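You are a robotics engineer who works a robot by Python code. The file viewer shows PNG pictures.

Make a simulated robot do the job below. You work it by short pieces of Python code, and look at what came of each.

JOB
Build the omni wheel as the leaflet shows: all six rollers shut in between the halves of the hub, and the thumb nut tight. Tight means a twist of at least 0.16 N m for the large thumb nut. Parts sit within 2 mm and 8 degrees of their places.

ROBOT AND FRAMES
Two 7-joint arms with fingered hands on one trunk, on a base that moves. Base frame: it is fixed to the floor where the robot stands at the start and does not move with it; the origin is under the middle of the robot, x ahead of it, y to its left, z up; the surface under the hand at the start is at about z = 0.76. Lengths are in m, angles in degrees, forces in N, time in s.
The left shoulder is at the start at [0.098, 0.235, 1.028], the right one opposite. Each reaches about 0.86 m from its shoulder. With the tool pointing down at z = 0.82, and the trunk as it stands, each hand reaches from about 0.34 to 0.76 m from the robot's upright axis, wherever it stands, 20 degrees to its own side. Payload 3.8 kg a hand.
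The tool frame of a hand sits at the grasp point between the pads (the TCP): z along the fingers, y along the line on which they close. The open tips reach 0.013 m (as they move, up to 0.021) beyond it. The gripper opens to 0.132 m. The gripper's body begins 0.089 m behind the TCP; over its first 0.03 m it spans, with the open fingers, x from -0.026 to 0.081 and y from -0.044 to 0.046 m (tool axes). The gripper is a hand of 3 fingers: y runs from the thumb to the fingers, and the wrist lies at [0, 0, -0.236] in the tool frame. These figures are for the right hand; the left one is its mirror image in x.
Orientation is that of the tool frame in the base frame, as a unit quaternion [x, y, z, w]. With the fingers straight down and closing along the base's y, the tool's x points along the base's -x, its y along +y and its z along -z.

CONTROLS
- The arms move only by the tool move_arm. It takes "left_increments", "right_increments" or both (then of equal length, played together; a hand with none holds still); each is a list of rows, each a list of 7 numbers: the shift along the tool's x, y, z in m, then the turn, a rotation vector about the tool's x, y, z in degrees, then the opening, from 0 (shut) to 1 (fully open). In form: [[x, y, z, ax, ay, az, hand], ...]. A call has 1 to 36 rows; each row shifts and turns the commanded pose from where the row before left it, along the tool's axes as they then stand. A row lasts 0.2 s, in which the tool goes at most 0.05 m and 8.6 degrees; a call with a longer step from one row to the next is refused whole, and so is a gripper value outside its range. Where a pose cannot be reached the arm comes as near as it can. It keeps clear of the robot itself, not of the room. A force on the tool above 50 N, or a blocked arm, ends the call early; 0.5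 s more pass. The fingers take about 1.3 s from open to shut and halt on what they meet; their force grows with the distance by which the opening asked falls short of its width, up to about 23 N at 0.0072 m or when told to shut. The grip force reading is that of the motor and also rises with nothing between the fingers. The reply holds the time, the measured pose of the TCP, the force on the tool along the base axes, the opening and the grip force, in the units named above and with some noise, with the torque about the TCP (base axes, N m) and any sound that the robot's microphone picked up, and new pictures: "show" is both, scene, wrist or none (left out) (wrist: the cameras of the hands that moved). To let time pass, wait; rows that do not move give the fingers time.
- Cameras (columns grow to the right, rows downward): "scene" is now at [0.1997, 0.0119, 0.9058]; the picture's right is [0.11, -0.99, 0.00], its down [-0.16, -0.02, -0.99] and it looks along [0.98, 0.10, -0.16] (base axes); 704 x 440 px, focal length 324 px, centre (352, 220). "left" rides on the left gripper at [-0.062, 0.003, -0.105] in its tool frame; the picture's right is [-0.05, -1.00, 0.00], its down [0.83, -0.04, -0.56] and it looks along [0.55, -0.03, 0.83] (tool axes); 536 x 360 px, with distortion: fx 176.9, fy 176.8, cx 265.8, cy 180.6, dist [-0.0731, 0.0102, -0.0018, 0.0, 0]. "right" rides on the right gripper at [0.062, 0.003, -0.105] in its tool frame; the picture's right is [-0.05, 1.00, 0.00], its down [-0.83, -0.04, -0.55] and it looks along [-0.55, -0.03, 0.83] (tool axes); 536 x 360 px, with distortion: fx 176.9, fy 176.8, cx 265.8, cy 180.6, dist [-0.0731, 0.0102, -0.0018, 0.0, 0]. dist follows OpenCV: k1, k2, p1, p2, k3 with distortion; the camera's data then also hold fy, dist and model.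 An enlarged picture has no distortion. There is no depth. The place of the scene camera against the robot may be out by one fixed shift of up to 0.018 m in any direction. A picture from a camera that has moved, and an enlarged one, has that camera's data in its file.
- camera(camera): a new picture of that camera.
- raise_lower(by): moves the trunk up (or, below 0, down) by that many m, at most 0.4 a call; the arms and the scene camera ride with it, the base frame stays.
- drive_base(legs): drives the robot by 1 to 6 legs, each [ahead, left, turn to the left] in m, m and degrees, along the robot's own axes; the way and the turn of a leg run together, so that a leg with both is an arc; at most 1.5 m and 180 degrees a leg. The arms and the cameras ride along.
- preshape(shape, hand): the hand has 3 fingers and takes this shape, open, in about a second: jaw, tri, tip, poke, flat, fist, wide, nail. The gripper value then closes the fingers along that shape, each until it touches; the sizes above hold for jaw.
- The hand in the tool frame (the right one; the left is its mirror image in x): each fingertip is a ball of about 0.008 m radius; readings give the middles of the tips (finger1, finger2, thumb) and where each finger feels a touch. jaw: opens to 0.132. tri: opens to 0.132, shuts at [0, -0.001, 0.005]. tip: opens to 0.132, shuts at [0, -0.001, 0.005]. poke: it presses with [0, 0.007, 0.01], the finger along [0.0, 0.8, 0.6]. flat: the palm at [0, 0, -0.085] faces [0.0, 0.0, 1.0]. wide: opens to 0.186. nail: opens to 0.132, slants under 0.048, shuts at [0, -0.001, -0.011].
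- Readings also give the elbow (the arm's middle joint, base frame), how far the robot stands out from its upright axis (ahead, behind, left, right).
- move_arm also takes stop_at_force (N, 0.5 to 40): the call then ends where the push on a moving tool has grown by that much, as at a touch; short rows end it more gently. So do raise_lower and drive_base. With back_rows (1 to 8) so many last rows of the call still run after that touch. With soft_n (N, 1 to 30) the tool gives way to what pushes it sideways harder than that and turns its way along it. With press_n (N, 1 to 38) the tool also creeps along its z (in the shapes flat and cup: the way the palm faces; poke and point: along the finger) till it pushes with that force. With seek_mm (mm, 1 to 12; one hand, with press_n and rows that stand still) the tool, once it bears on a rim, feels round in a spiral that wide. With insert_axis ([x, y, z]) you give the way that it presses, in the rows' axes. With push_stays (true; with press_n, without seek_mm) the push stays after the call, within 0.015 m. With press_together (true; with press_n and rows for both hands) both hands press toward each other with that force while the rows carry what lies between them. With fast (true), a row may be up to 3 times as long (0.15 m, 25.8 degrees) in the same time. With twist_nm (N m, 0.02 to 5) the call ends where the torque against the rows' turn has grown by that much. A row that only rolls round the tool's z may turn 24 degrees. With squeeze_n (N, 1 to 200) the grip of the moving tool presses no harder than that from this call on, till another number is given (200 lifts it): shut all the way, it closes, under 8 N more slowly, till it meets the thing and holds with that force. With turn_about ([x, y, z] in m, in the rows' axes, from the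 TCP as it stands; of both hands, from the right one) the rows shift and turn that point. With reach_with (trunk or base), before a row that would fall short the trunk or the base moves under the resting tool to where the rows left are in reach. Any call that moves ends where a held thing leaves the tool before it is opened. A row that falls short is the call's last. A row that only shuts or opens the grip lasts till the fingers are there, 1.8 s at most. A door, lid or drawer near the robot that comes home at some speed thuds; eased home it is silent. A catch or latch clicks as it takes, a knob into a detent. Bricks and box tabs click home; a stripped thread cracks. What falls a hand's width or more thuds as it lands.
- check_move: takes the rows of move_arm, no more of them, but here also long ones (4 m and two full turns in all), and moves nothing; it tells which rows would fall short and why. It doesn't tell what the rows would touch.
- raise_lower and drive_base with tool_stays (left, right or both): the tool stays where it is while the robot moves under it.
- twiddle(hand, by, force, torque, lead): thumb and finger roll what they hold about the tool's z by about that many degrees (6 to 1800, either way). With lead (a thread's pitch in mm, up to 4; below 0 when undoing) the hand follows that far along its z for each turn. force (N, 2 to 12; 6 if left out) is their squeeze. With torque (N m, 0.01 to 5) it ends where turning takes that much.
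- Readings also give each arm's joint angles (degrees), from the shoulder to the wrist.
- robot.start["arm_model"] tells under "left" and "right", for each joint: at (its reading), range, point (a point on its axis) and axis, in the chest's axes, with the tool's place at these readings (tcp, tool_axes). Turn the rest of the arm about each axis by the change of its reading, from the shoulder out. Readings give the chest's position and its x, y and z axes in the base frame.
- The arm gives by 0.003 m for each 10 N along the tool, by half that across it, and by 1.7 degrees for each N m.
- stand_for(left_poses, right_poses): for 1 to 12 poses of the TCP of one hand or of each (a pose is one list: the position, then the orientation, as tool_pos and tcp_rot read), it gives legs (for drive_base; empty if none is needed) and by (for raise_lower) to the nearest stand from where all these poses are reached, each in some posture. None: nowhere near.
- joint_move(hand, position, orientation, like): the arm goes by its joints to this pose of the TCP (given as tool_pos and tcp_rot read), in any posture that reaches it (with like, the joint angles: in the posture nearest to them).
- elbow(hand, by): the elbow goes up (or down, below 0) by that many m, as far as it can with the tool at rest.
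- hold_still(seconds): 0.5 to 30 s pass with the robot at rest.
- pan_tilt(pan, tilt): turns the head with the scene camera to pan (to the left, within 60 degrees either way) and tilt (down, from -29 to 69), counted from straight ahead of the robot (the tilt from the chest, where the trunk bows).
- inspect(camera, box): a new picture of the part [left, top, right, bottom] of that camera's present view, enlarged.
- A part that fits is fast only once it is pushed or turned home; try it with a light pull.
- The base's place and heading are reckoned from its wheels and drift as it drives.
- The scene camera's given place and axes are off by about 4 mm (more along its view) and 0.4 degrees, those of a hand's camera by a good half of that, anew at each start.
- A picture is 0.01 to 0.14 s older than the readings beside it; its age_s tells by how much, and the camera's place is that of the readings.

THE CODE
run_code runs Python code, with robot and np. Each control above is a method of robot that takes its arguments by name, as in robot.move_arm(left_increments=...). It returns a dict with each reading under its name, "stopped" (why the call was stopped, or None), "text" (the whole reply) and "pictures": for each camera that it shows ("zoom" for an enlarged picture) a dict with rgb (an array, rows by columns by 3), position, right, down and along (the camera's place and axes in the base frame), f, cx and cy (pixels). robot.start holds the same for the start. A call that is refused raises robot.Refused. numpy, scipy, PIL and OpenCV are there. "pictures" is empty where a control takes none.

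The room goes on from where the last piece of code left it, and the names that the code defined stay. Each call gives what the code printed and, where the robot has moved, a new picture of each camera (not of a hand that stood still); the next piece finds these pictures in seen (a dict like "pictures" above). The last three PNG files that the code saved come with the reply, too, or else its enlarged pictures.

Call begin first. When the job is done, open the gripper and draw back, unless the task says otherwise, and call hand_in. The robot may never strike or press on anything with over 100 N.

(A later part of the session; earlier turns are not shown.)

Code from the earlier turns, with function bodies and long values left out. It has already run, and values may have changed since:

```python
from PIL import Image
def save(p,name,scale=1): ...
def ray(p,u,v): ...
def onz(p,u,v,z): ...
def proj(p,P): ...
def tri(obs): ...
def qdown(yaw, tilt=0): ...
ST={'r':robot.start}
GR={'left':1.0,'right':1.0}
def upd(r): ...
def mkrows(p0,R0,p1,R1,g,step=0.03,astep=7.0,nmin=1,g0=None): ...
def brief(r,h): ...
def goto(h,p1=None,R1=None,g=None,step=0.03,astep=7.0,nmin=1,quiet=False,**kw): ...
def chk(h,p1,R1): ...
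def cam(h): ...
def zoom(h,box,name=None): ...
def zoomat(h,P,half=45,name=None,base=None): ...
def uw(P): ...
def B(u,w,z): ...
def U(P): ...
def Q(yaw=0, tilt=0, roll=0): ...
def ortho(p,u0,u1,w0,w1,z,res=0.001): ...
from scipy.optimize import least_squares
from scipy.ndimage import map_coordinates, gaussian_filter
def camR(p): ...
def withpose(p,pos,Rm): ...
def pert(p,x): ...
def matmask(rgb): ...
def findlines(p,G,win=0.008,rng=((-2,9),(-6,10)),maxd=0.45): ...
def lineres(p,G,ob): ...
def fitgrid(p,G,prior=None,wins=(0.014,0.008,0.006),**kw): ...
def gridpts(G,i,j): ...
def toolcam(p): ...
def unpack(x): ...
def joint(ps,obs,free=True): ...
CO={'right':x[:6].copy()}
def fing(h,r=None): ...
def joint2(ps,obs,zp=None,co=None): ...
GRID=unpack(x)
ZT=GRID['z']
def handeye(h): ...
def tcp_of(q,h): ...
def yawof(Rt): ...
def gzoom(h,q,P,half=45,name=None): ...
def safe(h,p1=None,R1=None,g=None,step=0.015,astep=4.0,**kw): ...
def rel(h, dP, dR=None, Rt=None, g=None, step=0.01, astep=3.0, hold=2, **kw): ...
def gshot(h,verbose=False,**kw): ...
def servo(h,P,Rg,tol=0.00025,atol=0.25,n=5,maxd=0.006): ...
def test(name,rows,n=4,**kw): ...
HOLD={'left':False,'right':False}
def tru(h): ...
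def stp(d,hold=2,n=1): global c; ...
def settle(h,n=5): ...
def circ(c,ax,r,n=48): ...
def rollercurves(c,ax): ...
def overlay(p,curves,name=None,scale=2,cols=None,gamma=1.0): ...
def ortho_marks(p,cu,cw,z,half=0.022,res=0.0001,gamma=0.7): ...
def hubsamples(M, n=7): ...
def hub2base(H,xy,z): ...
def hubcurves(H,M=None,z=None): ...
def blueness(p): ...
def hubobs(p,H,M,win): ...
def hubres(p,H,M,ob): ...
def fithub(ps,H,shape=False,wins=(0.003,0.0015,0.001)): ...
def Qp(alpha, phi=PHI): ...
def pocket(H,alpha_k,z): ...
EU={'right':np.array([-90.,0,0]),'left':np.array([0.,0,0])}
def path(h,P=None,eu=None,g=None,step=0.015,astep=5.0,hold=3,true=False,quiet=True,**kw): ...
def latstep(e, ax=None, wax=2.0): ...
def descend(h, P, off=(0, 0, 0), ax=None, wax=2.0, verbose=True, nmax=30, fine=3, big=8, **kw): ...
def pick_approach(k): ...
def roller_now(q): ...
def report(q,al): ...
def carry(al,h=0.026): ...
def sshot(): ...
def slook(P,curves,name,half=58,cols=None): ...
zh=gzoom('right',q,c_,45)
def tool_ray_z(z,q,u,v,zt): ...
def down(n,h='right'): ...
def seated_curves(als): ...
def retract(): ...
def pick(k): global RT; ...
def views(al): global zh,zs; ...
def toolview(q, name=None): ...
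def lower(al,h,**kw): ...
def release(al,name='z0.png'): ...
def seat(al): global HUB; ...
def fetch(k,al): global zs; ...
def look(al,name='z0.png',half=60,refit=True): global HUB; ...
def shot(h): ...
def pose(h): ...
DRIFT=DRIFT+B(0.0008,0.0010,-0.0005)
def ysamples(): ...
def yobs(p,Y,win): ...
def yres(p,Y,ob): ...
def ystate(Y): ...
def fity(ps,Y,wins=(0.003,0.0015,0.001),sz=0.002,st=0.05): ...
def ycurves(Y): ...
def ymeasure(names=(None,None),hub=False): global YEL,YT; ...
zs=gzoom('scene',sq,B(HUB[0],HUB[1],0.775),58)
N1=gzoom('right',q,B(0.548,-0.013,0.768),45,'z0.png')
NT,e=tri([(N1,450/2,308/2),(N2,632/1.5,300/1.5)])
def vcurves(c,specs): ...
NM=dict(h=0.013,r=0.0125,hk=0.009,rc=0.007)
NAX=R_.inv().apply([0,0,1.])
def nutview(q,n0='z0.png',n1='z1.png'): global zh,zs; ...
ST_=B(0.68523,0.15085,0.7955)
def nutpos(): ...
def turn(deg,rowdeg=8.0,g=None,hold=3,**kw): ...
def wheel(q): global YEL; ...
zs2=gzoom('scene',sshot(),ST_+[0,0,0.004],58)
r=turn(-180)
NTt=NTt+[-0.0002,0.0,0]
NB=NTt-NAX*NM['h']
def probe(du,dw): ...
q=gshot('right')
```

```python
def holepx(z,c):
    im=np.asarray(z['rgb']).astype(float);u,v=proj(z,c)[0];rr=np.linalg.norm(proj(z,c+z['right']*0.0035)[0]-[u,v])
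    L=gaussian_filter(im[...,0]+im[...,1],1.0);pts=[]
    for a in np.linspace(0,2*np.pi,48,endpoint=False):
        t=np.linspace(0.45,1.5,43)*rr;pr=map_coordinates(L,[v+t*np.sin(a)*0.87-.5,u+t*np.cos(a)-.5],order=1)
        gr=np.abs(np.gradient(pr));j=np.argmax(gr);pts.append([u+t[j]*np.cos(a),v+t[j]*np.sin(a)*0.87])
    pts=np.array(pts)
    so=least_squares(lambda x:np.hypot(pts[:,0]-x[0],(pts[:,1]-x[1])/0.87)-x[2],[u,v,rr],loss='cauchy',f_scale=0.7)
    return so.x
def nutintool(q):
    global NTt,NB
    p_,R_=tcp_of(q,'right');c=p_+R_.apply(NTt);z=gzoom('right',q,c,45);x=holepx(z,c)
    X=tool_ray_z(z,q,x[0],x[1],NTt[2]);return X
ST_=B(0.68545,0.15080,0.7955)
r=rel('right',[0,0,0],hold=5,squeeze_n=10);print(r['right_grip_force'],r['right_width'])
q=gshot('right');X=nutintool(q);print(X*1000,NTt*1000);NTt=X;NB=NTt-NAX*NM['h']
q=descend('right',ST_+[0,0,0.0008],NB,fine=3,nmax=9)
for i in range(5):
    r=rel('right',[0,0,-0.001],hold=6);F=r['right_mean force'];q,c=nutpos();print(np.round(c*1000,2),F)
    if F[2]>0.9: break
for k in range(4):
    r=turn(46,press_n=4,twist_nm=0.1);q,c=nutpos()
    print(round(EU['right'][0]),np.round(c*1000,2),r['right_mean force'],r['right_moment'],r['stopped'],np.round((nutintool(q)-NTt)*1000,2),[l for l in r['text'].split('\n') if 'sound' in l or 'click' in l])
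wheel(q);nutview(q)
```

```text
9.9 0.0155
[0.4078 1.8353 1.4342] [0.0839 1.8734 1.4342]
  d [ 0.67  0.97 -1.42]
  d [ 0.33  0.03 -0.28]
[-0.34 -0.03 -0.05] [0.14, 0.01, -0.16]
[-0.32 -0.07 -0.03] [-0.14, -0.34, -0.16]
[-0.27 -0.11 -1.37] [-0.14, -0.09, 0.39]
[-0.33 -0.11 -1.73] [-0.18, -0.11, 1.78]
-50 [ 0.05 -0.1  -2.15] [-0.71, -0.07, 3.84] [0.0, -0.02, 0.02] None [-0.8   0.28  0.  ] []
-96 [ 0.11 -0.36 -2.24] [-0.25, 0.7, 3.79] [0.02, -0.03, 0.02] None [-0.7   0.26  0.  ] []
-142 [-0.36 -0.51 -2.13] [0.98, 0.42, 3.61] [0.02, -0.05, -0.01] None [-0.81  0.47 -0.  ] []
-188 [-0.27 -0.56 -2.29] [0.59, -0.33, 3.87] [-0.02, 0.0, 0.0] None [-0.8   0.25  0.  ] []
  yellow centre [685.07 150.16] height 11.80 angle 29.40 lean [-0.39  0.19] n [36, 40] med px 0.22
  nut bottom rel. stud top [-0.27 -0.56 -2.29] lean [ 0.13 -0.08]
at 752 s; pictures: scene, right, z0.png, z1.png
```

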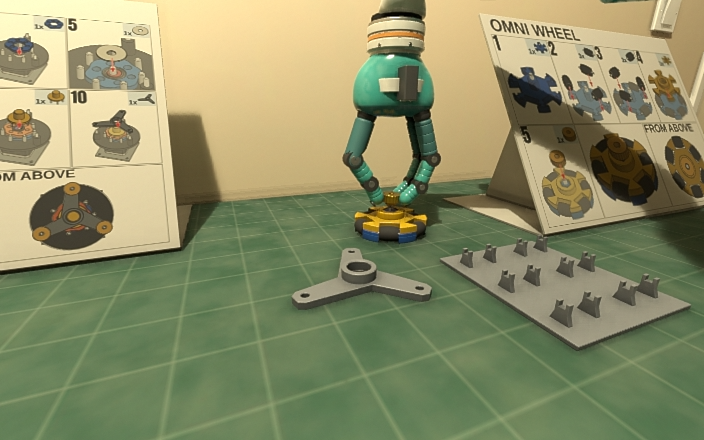

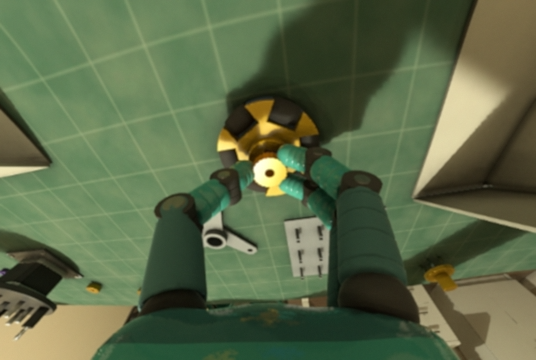

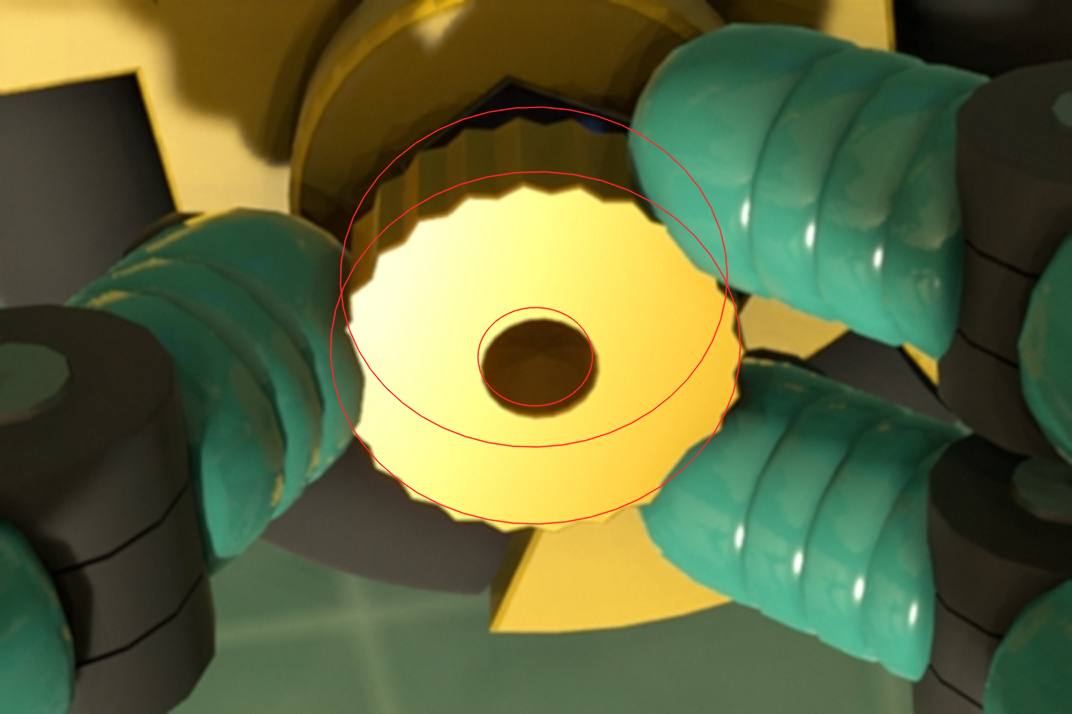

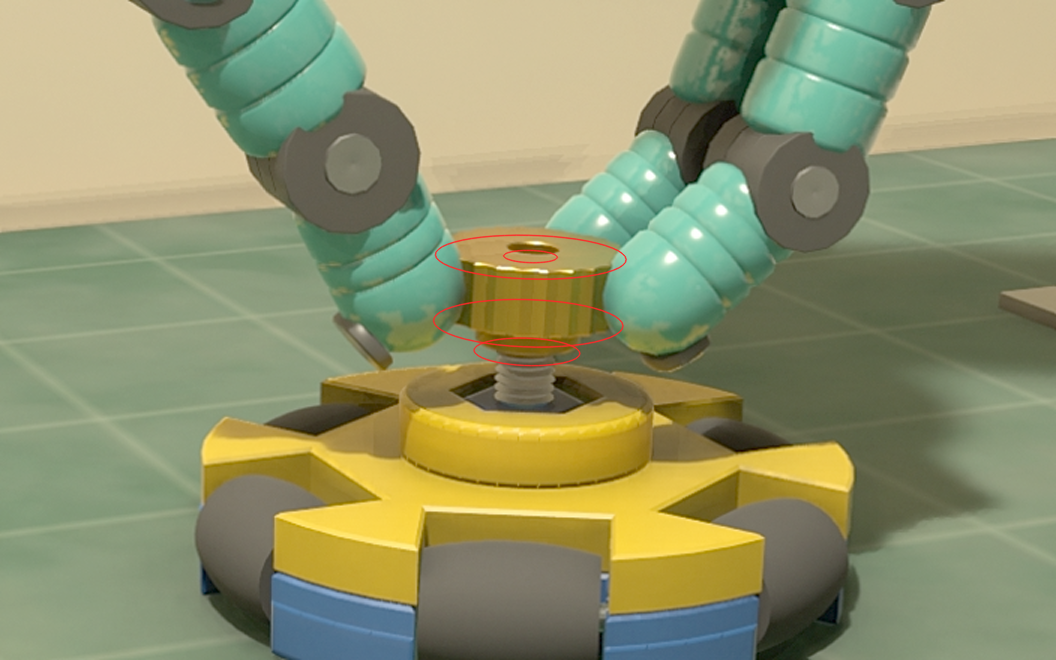

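```python
r=rel('right',[0,0,0.001],hold=6);q,c=nutpos();print(np.round(c*1000,2),r['right_mean force'])
if r['right_mean force'][2]>1.5:
    r=rel('right',[0,0,0.001],hold=6);q,c=nutpos();print(np.round(c*1000,2),r['right_mean force'])
r=rel('right',[0,0,0],hold=4,squeeze_n=3);print(r['right_mean force'],r['right_grip_force'])
nutview(gshot('right'),None,'z2.png')
rows=[[0,0,0,0,0,0,0.21]]+[[0,0,0,0,0,0,0.21]]*4
r=upd(robot.move_arm(right_increments=rows));GR['right']=0.21;brief(r,'right')
q=gshot('right');nutview(q)
```

```text
[-0.32 -0.54 -2.18] [0.4, -0.33, 2.61]
[-0.29 -0.51 -1.86] [0.65, -0.33, 0.98]
[0.24, -0.11, 0.99] 3.3
  nut bottom rel. stud top [-0.29 -0.6  -1.92] lean [ 0.18 -0.05]
right t 758.3 pos [ 0.7002 -0.0546  0.8078] z [ 0.     0.002 -1.   ] yaw(y) -204.7 F [0.4, -0.2, -0.7] M [-0.03, -0.03, 0.0] w 0.0269 gf 0.1 stop: None
   >> left_mean force: [0.09, -0.05, 0.01]
   >> right_mean force: [0.02, -0.18, 0.28]
   >> right joints allow a turn about the tool's z of: [10.0, -330.0]
  nut bottom rel. stud top [-0.36 -0.48 -2.17] lean [ 0.19 -0.07]
at 758 s; pictures: scene, right, z2.png, z0.png, z1.png
```

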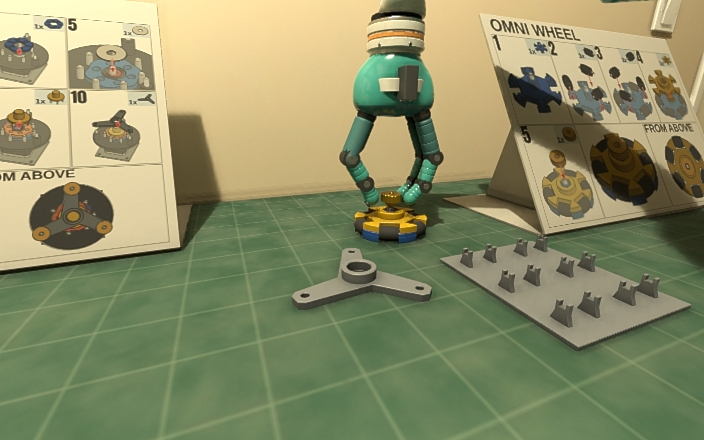

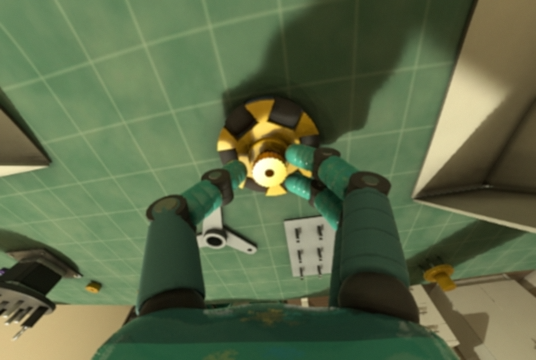

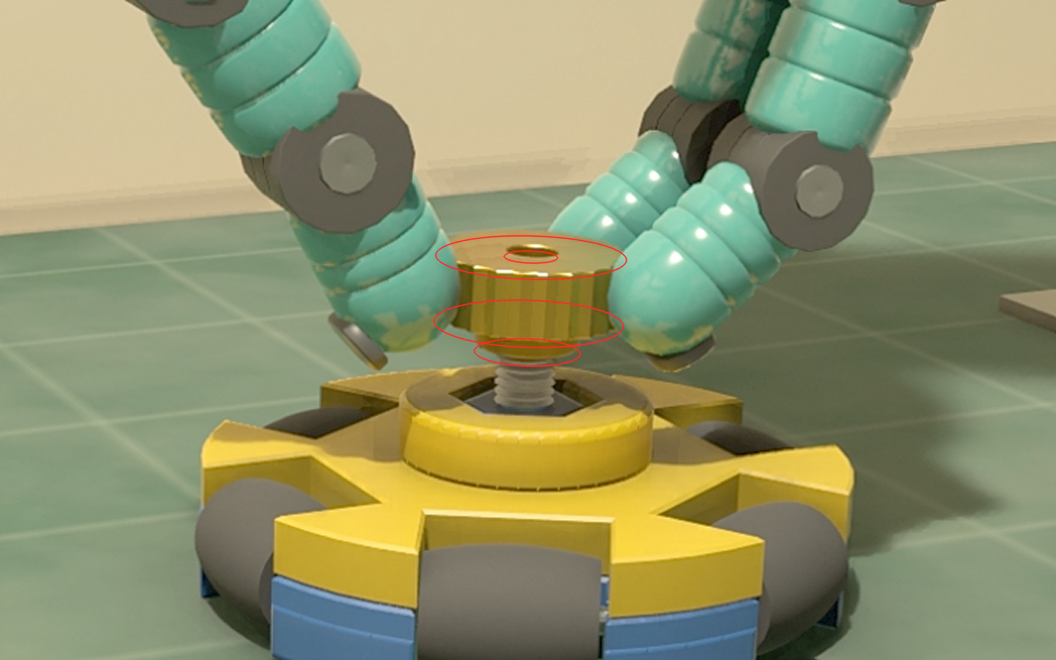

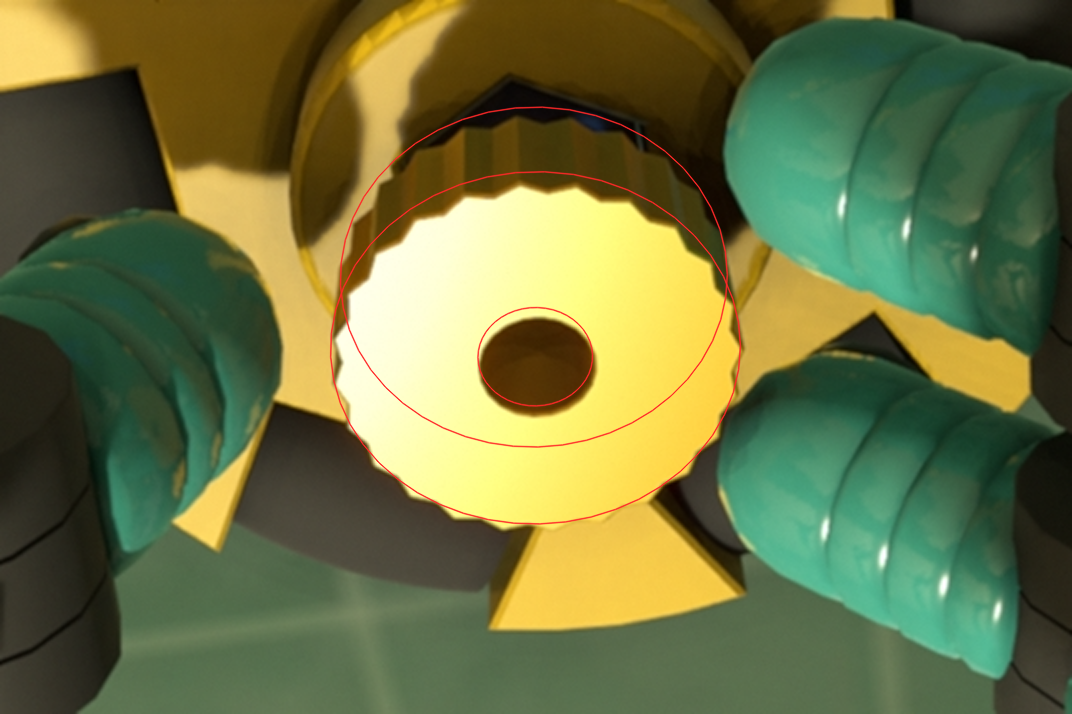

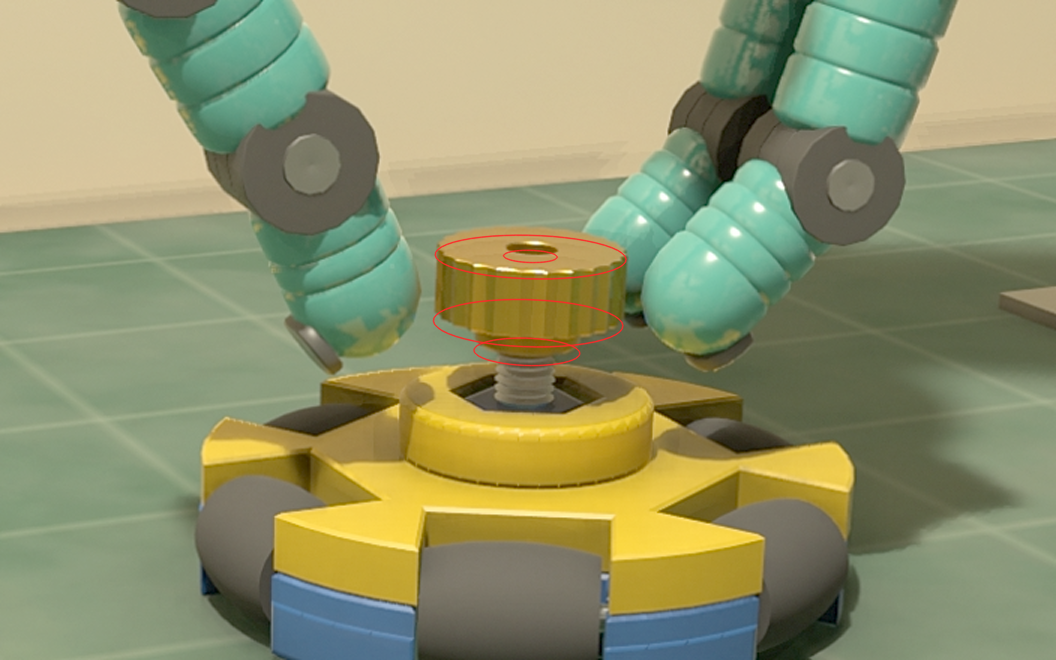

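```python
NTOP,e=tri([(zh,538/2,366/2),(zs,532/1.5,247/1.5)]);print(U(NTOP)*1000,e)
def recentre(P,off,n=4):
    for i in range(n):
        q=gshot('right');p_,R_=tcp_of(q,'right');e=np.array(P)-(p_+R_.apply(off))
        s=latstep(e);s[2]=np.round(e[2]*1000)/1000
        if not s.any(): break
        rel('right',s*[0.9,0.9,1],hold=5)
    return q,e
def regrip(ztop,yaw=130,sq=8,depth=0.0008):
    r=rel('right',[0,0,0],g=0.24,hold=2)
    r=turn(-(yaw-EU['right'][0]),hold=0)
    path('right',None,[yaw,0,0],hold=4,true=True)
    q,e=recentre(np.r_[NTOP[:2],ztop],np.array([NTt[0],NTt[1],depth]))
    r=rel('right',[0,0,0],g=0.0,hold=5,squeeze_n=sq)
    print('  regrip err',np.round(U(e)*1000,2),r['right_mean force'],r['right_width'],r['right_grip_force'])
    return r
def sounds(r): return [l for l in r['text'].split('\n') if any(w in l.lower() for w in('sound','click','crack','thud','heard','microphone'))]
NTt=np.array([0.0002,0.0018,0.0008]);NB=NTt-NAX*NM['h'];ST_=np.r_[NTOP[:2],0.7955]
regrip(NTOP[2])
for k in range(7):
    r=turn(45,press_n=3,twist_nm=0.1);q,c=nutpos()
    print(round(EU['right'][0]),np.round(c*1000,2),r['right_mean force'],r['right_moment'],r['stopped'],np.round((nutintool(q)-NTt)*1000,2),sounds(r))
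    if r['stopped']: break
wheel(q);nutview(q)
```

```text
[685.2216 150.1011 807.5498] [array([0.3, 0.1]), array([-0.2,  0. ])]
  regrip err [-0.1  -0.39 -0.35] [-0.09, 0.15, 0.18] 0.0165 8.4
85 [ 0.45  0.36 -1.78] [0.45, -0.92, 3.25] [-0.02, 0.02, 0.02] None [-0.29  1.15 -0.  ] []
40 [ 0.34  0.14 -1.74] [-0.55, -1.13, 2.53] [-0.02, 0.01, 0.04] None [-0.23  1.13 -0.  ] []
-5 [ 0.    0.04 -1.79] [-0.5, -0.47, 2.98] [-0.02, 0.01, 0.03] None [-0.21  1.15 -0.  ] []
-50 [-0.03 -0.05 -1.81] [-0.94, 0.29, 2.91] [0.0, 0.0, 0.03] None [-0.28  1.11 -0.  ] []
-95 [-0.14  0.01 -1.85] [-0.77, 1.21, 2.83] [0.04, 0.02, -0.02] None [-0.19  1.04 -0.  ] []
-140 [ 0.31  0.44 -1.93] [-0.68, 1.42, 2.97] [0.05, 0.0, 0.01] None [-0.2   0.94 -0.  ] []
-185 [ 0.24  0.55 -2.15] [-0.14, -0.06, 3.14] [-0.04, 0.04, 0.04] None [-0.65  0.72 -0.  ] []
  yellow centre [685.2  150.18] height 11.85 angle 29.27 lean [-0.41  0.18] n [38, 42] med px 0.26
  nut bottom rel. stud top [ 0.24  0.55 -2.15] lean [-0.11  0.06]
at 786 s; pictures: scene, right, z0.png, z1.png
```

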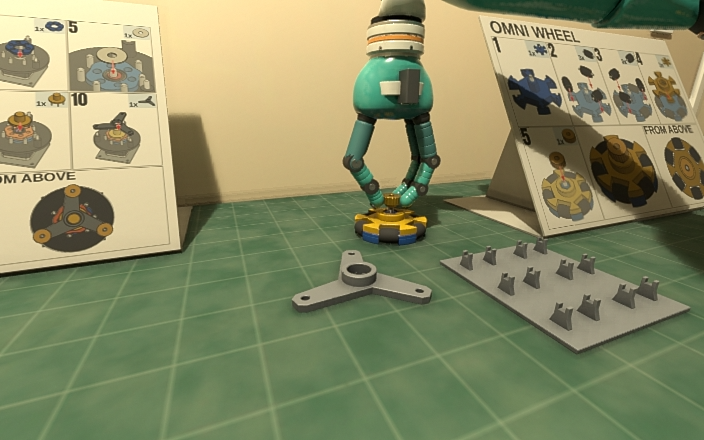

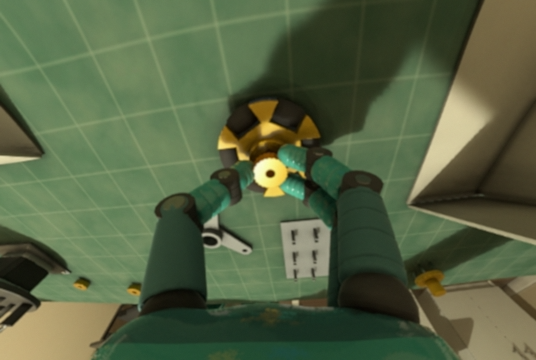

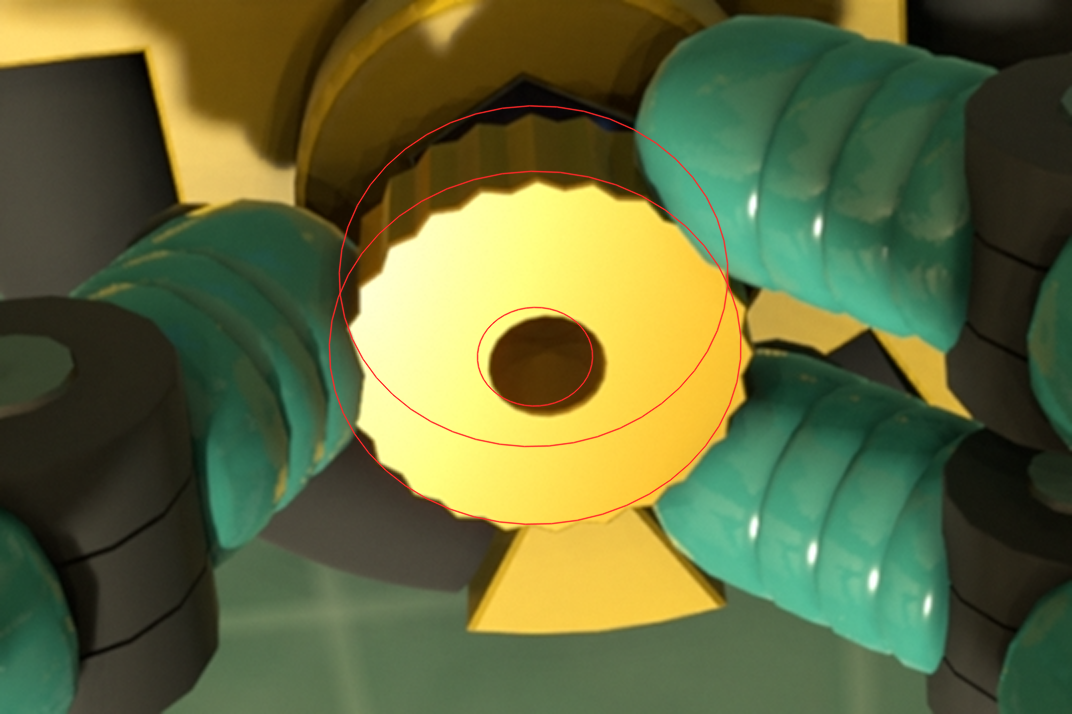

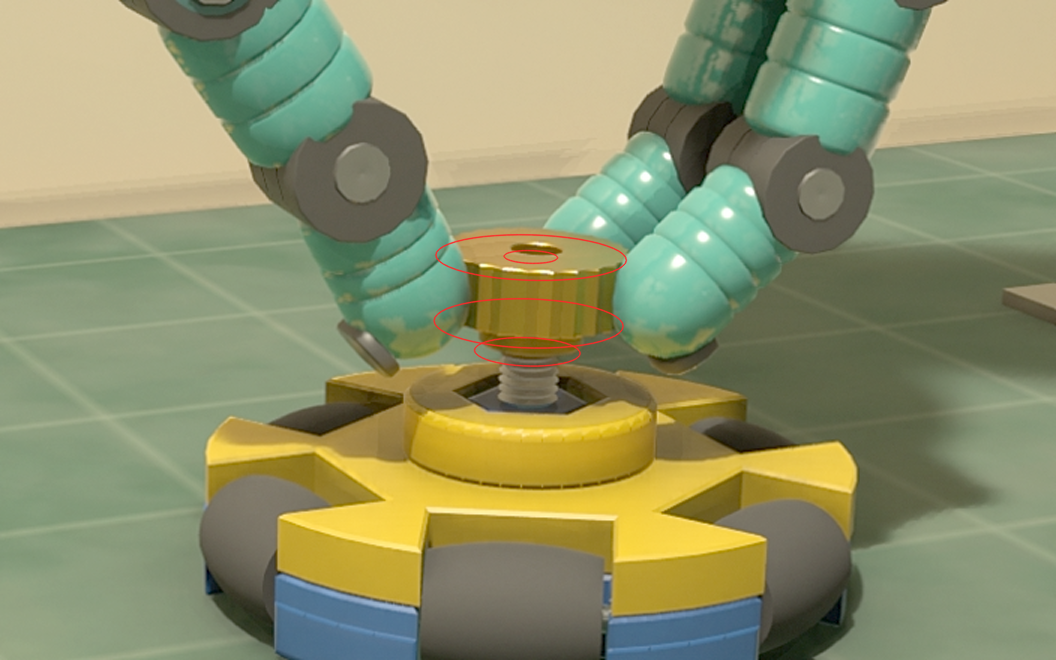

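```python
for i in range(3): r=rel('right',[0,0,0.001],hold=4);print(r['right_mean force'])
r=rel('right',[0,0,0.03],step=0.005,hold=3);brief(r,'right')
THETA_AT=(EU['right'][0],-187.7+(EU['right'][0]-130))
print(THETA_AT)
CO['left']=np.zeros(6)
upd(robot.hold_still(seconds=0.5))
L=shot('left');Lq,xx,ob,res=fitgrid(L,GRID,wins=(0.014,0.008,0.006),rng=((-2,9),(2,15)));Lq['raw']=L
print(len(ob),np.median(np.abs(res)),xx[:3]*1000,np.degrees(xx[3:]))
ims=[]
for nm,(u,v) in dict(C=(299,11),B=(311,156),A=(355,174)).items():
    P=onz(Lq,u,v,0.773);print(nm,U(P))
    z=gzoom('left',Lq,P,45);c=U(P)
    ims.append(ortho(z,c[0]-.025,c[0]+.025,c[1]-.025,c[1]+.025,0.773,0.000125)[:400,:400])
c=U(NT);ims.append(ortho(N1,c[0]-.025,c[0]+.025,c[1]-.025,c[1]+.025,0.773,0.000125)[:400,:400])
Image.fromarray(np.hstack(ims)).save('z0.png');save(L,'z1.png',2)
```

```text
[0.04, -0.37, 1.63]
[0.14, 0.23, -0.08]
[-0.14, -0.02, 0.17]
right t 791.6 pos [ 0.7    -0.0558  0.8387] z [ 0.004 -0.001 -1.   ] yaw(y) -201.8 F [0.3, -0.7, -0.8] M [-0.03, 0.02, 0.05] w 0.0167 gf 7.8 stop: None
   >> left_mean force: [0.15, -0.07, 0.25]
   >> right_mean force: [0.02, -0.16, -0.26]
   >> right_touch: [[0.0067, 0.0117, 0.0042], [-0.0074, 0.0114, 0.0052], [0.0, -0.0104, 0.0043]]
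   >> right joints allow a turn about the tool's z of: [10.0, -320.0]
(np.float64(-185.01313522286335), np.float64(-502.71313522286334))
145 0.053879992515683386 [0.9011 0.2911 3.563 ] [-0.1033  0.0562  0.0344]
C [0.6573 0.6392 0.773 ]
B [0.4579 0.5502 0.773 ]
A [0.4399 0.4448 0.773 ]
at 792 s; pictures: scene, right, z0.png, z1.png
```

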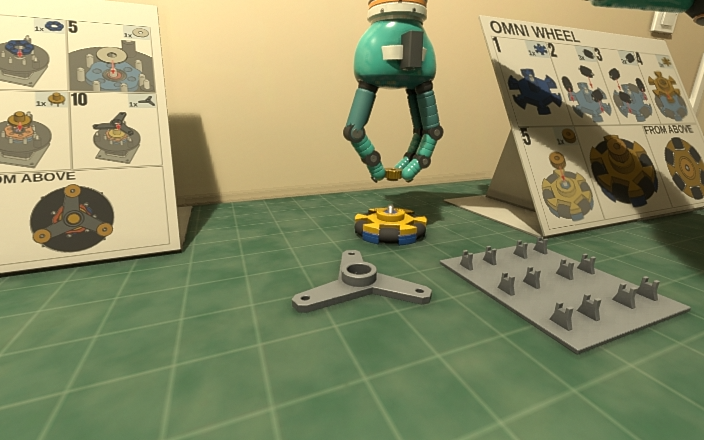

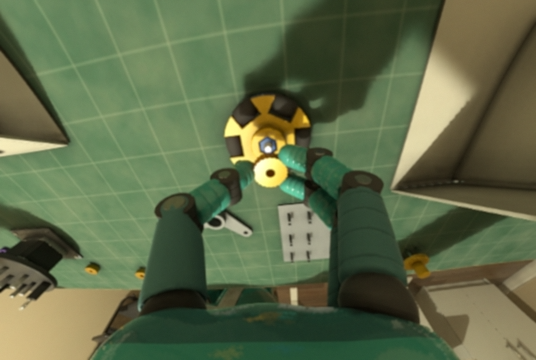

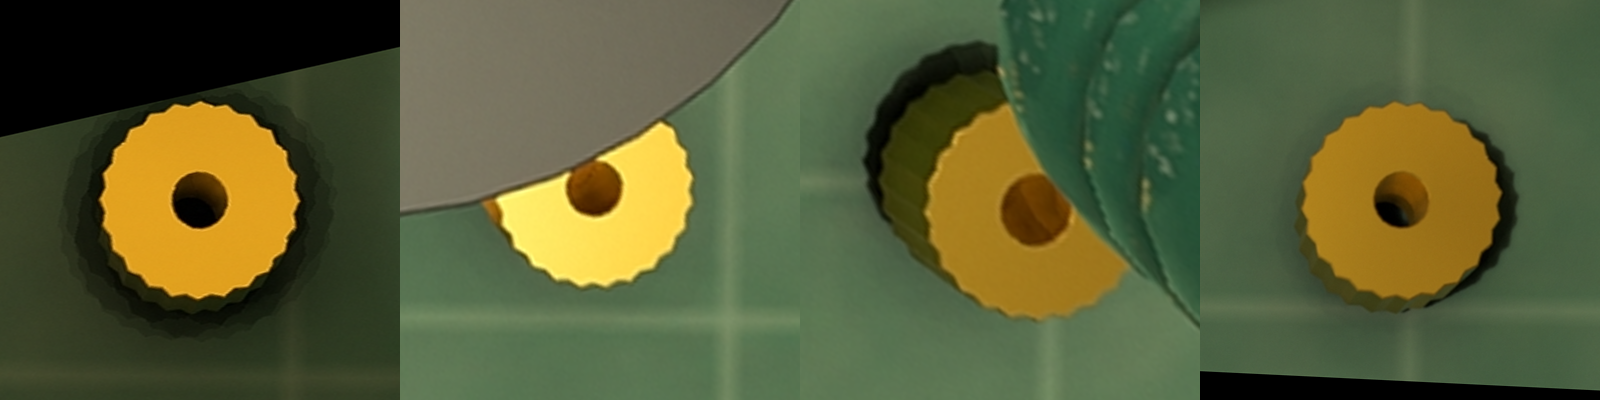

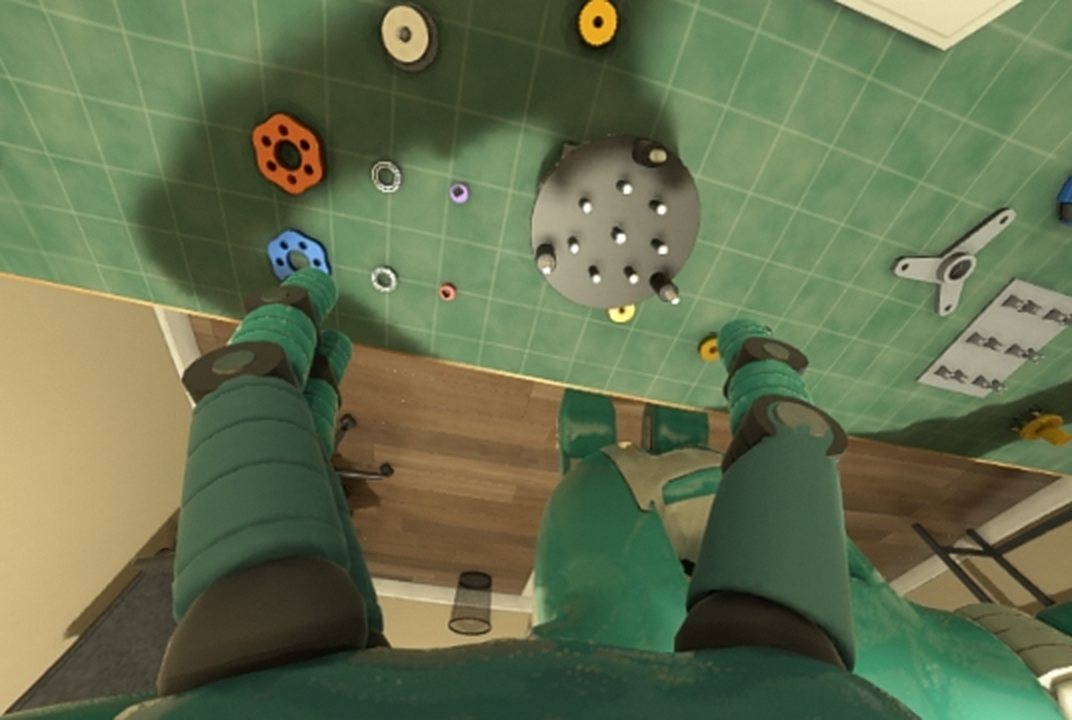

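```python
q=gshot('right');X=nutintool(q);print(X*1000);NTt=X;NB=NTt-NAX*NM['h']
path('right',B(0.66,0.15,0.85),[-42.3,0,0])
path('right',B(0.56,0.04,0.85))
N0=np.r_[NT[:2],ZT]
path('right',N0+[0,0,0.035]-Q(-42.3).apply(NB),hold=5,true=True);print(ST['r']['right_joint angles'])
q=descend('right',N0+[0,0,0.003],NB,fine=2)
for i in range(6):
    r=rel('right',[0,0,-0.001],hold=5);F=r['right_mean force'];print(F)
    if F[2]>0.5: break
r=rel('right',[0,0,0],g=0.21,hold=4);HOLD['right']=False
r=rel('right',[0,0,0.012],step=0.003,hold=0);r=rel('right',[0,0,0.04],step=0.008,hold=2)
path('right',B(0.56,0.01,0.83),[0,0,0],g=0.5,hold=6)
q=gshot('right');N3=gzoom('right',q,NT,45);c=U(NT)
Image.fromarray(np.hstack([ortho(z,c[0]-.025,c[0]+.025,c[1]-.025,c[1]+.025,0.773,0.000125)[:400,:400] for z in (N1,N3)])).save('z0.png')
```

```text
[-0.0799  2.5566  0.8   ]
[65.2, 139.4, -60.0, 134.9, 112.5, -52.6, -19.9]
  d [ -0.13  -0.45 -32.13]
  d [ -0.63  -1.1  -23.77]
  d [ -0.15   0.22 -15.28]
  d [-0.37  0.3  -7.94]
  d [-0.41  0.19 -1.92]
  d [-0.42  0.22 -0.8 ]
  d [-0.44  0.22  0.34]
[0.02, -0.09, -0.13]
[0.23, -0.02, 0.38]
[-0.12, -0.07, 2.53]
at 826 s; pictures: scene, right, z0.png
```

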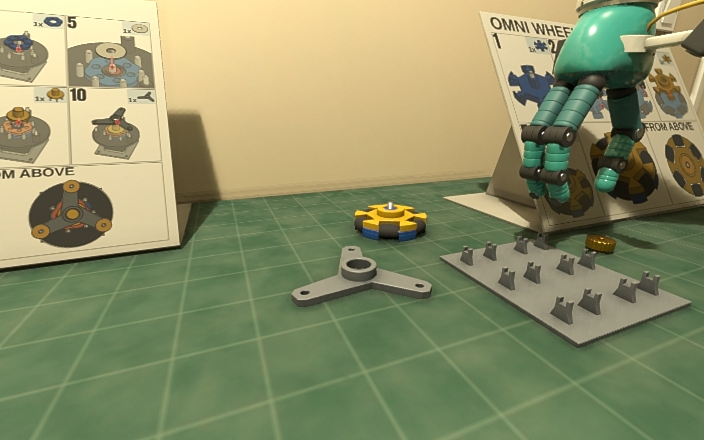

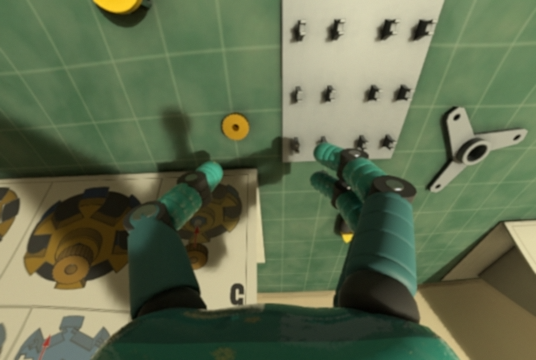

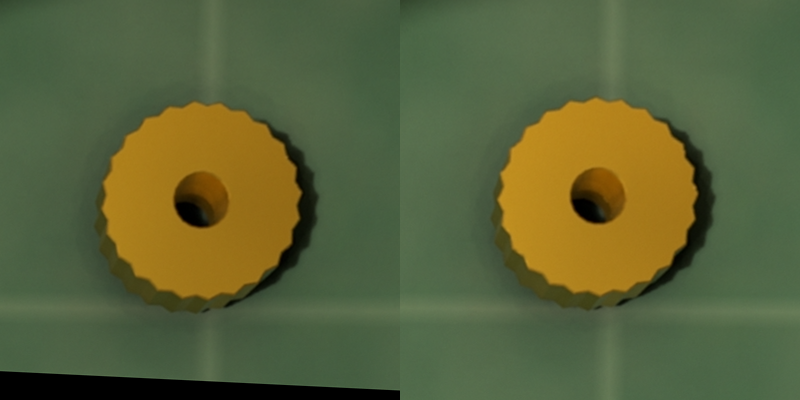

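```python
path('right',B(0.57,0.05,0.88))
path('right',B(0.60,0.30,0.88))
path('left',B(0.56,0.74,1.0))
r=upd(robot.drive_base(legs=[[-0.13,0,0]]));brief(r,'right');print(r['robot x, y, heading'])
settle('right')
def redrift():
    global DRIFT
    ds=[]
    p=shot('right');q0=pert(p,CO['right']);q,xx,ob,res=fitgrid(q0,GRID,wins=(0.014,0.008,0.006),rng=((-2,9),(-6,14)))
    d=q['position']-q0['position'];print('drift',len(ob),np.median(np.abs(res)),U(d)*1000,np.degrees((camR(q)*camR(q0).inv()).as_rotvec()))
    DRIFT=DRIFT+np.r_[d[:2],0]
redrift()
r=upd(robot.pan_tilt(pan=5,tilt=25))
path('right',B(0.475,0.42,0.84),[0,0,0],g=0.6,hold=6);print(ST['r']['right_joint angles'])
q=gshot('right',True);N1=gzoom('right',q,B(0.439,0.44,0.768),45,'z0.png')
sq=sshot();N2=gzoom('scene',sq,B(0.439,0.44,0.768),58);save(N2,'z1.png',1.5)
```

```text
right t 835.4 pos [0.5329 0.1275 0.8775] z [ 0.  0. -1.] yaw(y) -17.0 F [0.1, 0.0, 0.1] M [-0.01, 0.05, 0.0] w 0.0661 gf 0.0 stop: None
[0.1361, 0.3138, -7.5]
drift 216 0.06119452915601091 [-1.5364  0.0251 -0.1823] [-0.0339 -0.0265  0.1919]
[115.0, 40.4, -64.0, 106.2, 92.1, -99.4, 10.6]
  grid n 165 med 0.06 d [ 0.67  1.84 -1.04] [ 0.04  0.1  -0.01]
at 841 s; pictures: scene, right, left, z0.png, z1.png
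```

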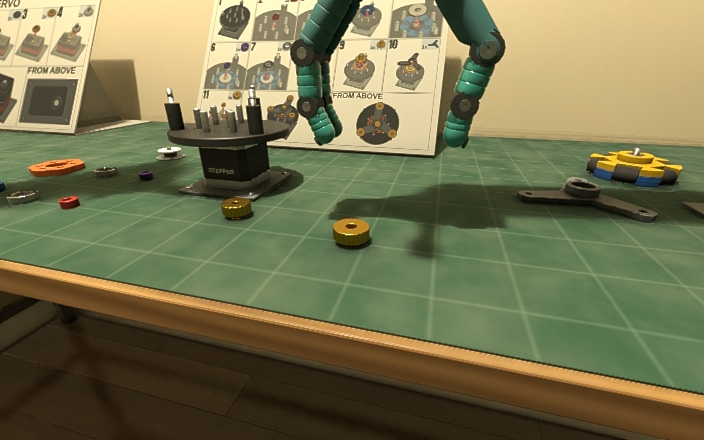

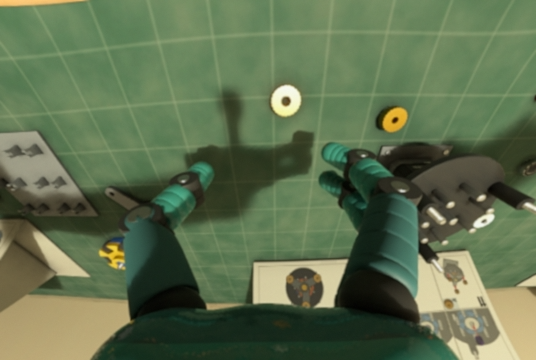

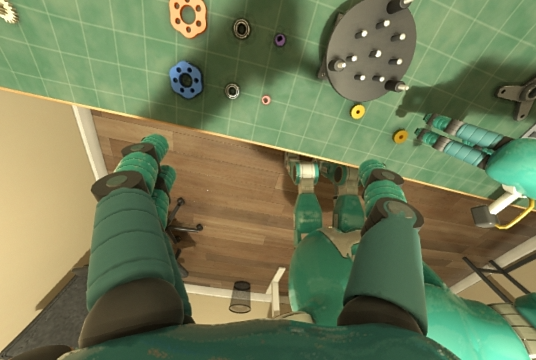

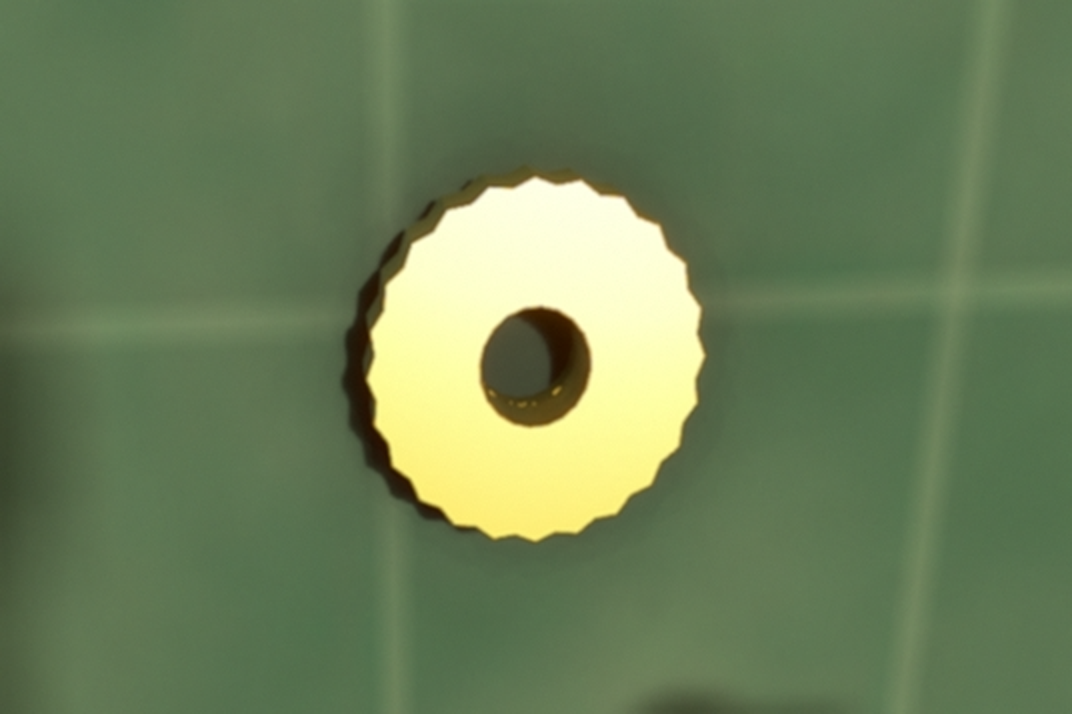

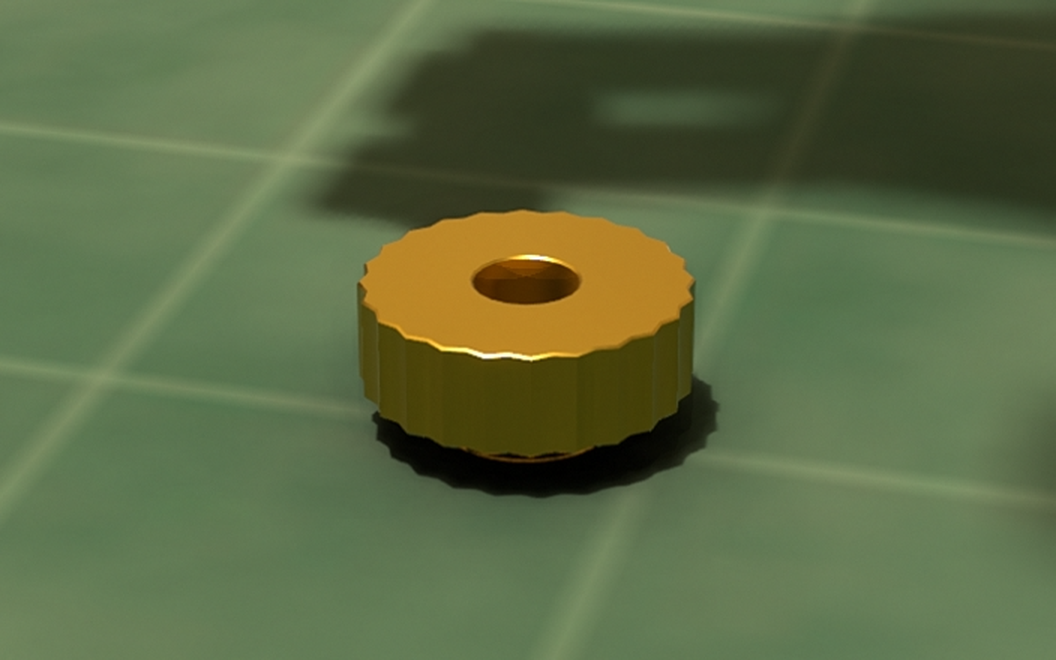

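```python
NT0=NT.copy()
NT,e=tri([(N1,536/2,367/2),(N2,526/1.5,280/1.5)]);print('nut top',U(NT)*1000,e)
print([np.round(np.linalg.norm(onz(N1,u/2,v/2,NT[2])-NT)*1000,2) for u,v in [(366,379),(706,354),(536,177),(535,543),(481,367),(591,366)]])
NM=dict(h=NT[2]-ZT,r=0.014,hk=0.009,rc=0.008)
overlay(N2,vcurves(NT,[(0,NM['r']),(-NM['hk'],NM['r']),(-NM['h'],NM['rc'])]),'z0.png',scale=1.5,gamma=0.7)
r=rel('right',[0,0,0],g=0.28,hold=2)
NC=np.r_[NT[:2],ZT+0.016];NOFF=np.array([0,0.0015,0])
path('right',NC-Q(0).apply(NOFF)+[0,0,0.025],[0,0,0],g=0.28,hold=6,true=True)
q=descend('right',NC,NOFF,fine=3)
for i in range(3):
    r=rel('right',[0,0,-0.001],hold=5);print(r['right_mean force'],r.get('right_touch'))
    if r['right_mean force'][2]>0.6 or 'right_touch' in r: break
r=rel('right',[0,0,0],g=0.0,hold=6,squeeze_n=8);HOLD['right']=True;brief(r,'right');fing('right')
q=gshot('right');p_,R_=tcp_of(q,'right');NTt=R_.inv().apply(NT-p_);print(NTt*1000);NAX=R_.inv().apply([0,0,1.]);NB=NTt-NAX*NM['h']
r=rel('right',[0,0,0.012],step=0.002,hold=4);brief(r,'right')
def nutview(q,n0='z0.png',n1='z1.png'):
    global zh,zs
    p_,R_=tcp_of(q,'right');c=p_+R_.apply(NTt);a=R_.apply(NAX)
    cs=[circ(c-a*dz,a,r) for dz,r in [(0,NM['r']),(0,0.0045),(NM['hk'],NM['r']),(NM['h'],NM['rc'])]]
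    zh=gzoom('right',q,c,45)
    if n0: overlay(zh,cs[:3],n0)
    zs=slook(c-a*0.01,cs,n1)
    print('  nut bottom rel. stud top',np.round(U(c-a*NM['h']-ST_)*1000,2),'lean',np.round(np.degrees(U(a)[:2]),2))
nutview(gshot('right'),'z1.png','z2.png')
```

```text
nut top [438.0959 439.9804 773.0644] [array([-0.2,  0.1]), array([-0.3, -0. ])]
[np.float64(13.93), np.float64(13.89), np.float64(13.73), np.float64(13.97), np.float64(4.48), np.float64(4.54)]
  d [  0.12   0.01 -26.12]
  d [ -0.12  -0.46 -17.29]
  d [-0.19 -0.41 -9.3 ]
  d [ 0.13 -0.17 -2.91]
  d [ 0.13 -0.17 -1.92]
  d [ 0.16 -0.22 -0.9 ]
  d [ 0.19 -0.19  0.11]
[-0.08, 0.13, 0.1] None
[0.03, 0.03, -0.24] None
[0.03, 0.03, 3.43] [[0.0113, 0.0259, 0.0139], None, [-0.0011, -0.0295, 0.0144]]
right t 860.4 pos [0.5472 0.2909 0.775 ] z [-0.002  0.    -1.   ] yaw(y) -17.0 F [-0.8, -0.6, 2.4] M [-0.04, 0.04, -0.02] w 0.0211 gf 7.9 stop: None
   >> left_mean force: [0.15, -0.25, 0.32]
   >> right_mean force: [-0.29, -1.02, 3.72]
   >> right_touch: [[0.0092, 0.0128, 0.0054], [-0.0079, 0.0131, 0.0051], [0.0006, -0.0146, 0.0062]]
   >> right joints allow a turn about the tool's z of: [160.0, -190.0]
tip 0.0211 [[0.0124, 0.0175, 0.006], [-0.012, 0.0176, 0.005], [0.0003, -0.0193, 0.0042]]
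[-0.1522  1.4393  1.2524]
right t 862.5 pos [0.5481 0.2912 0.7863] z [ 0.  0. -1.] yaw(y) -17.0 F [-0.4, -0.5, -0.5] M [0.01, 0.02, 0.01] w 0.0209 gf 8.3 stop: None
   >> left_mean force: [-0.32, -0.09, -0.21]
   >> right_mean force: [-0.06, 0.03, -0.71]
   >> right_touch: [[0.0081, 0.0121, 0.0052], [-0.0077, 0.0127, 0.0053], [0.0004, -0.0128, 0.0039]]
   >> right joints allow a turn about the tool's z of: [150.0, -190.0]
  nut bottom rel. stud top [-246.89  290.04  -24.87] lean [ 0.01 -0.09]
at 863 s; pictures: scene, right, z0.png, z1.png, z2.png
```

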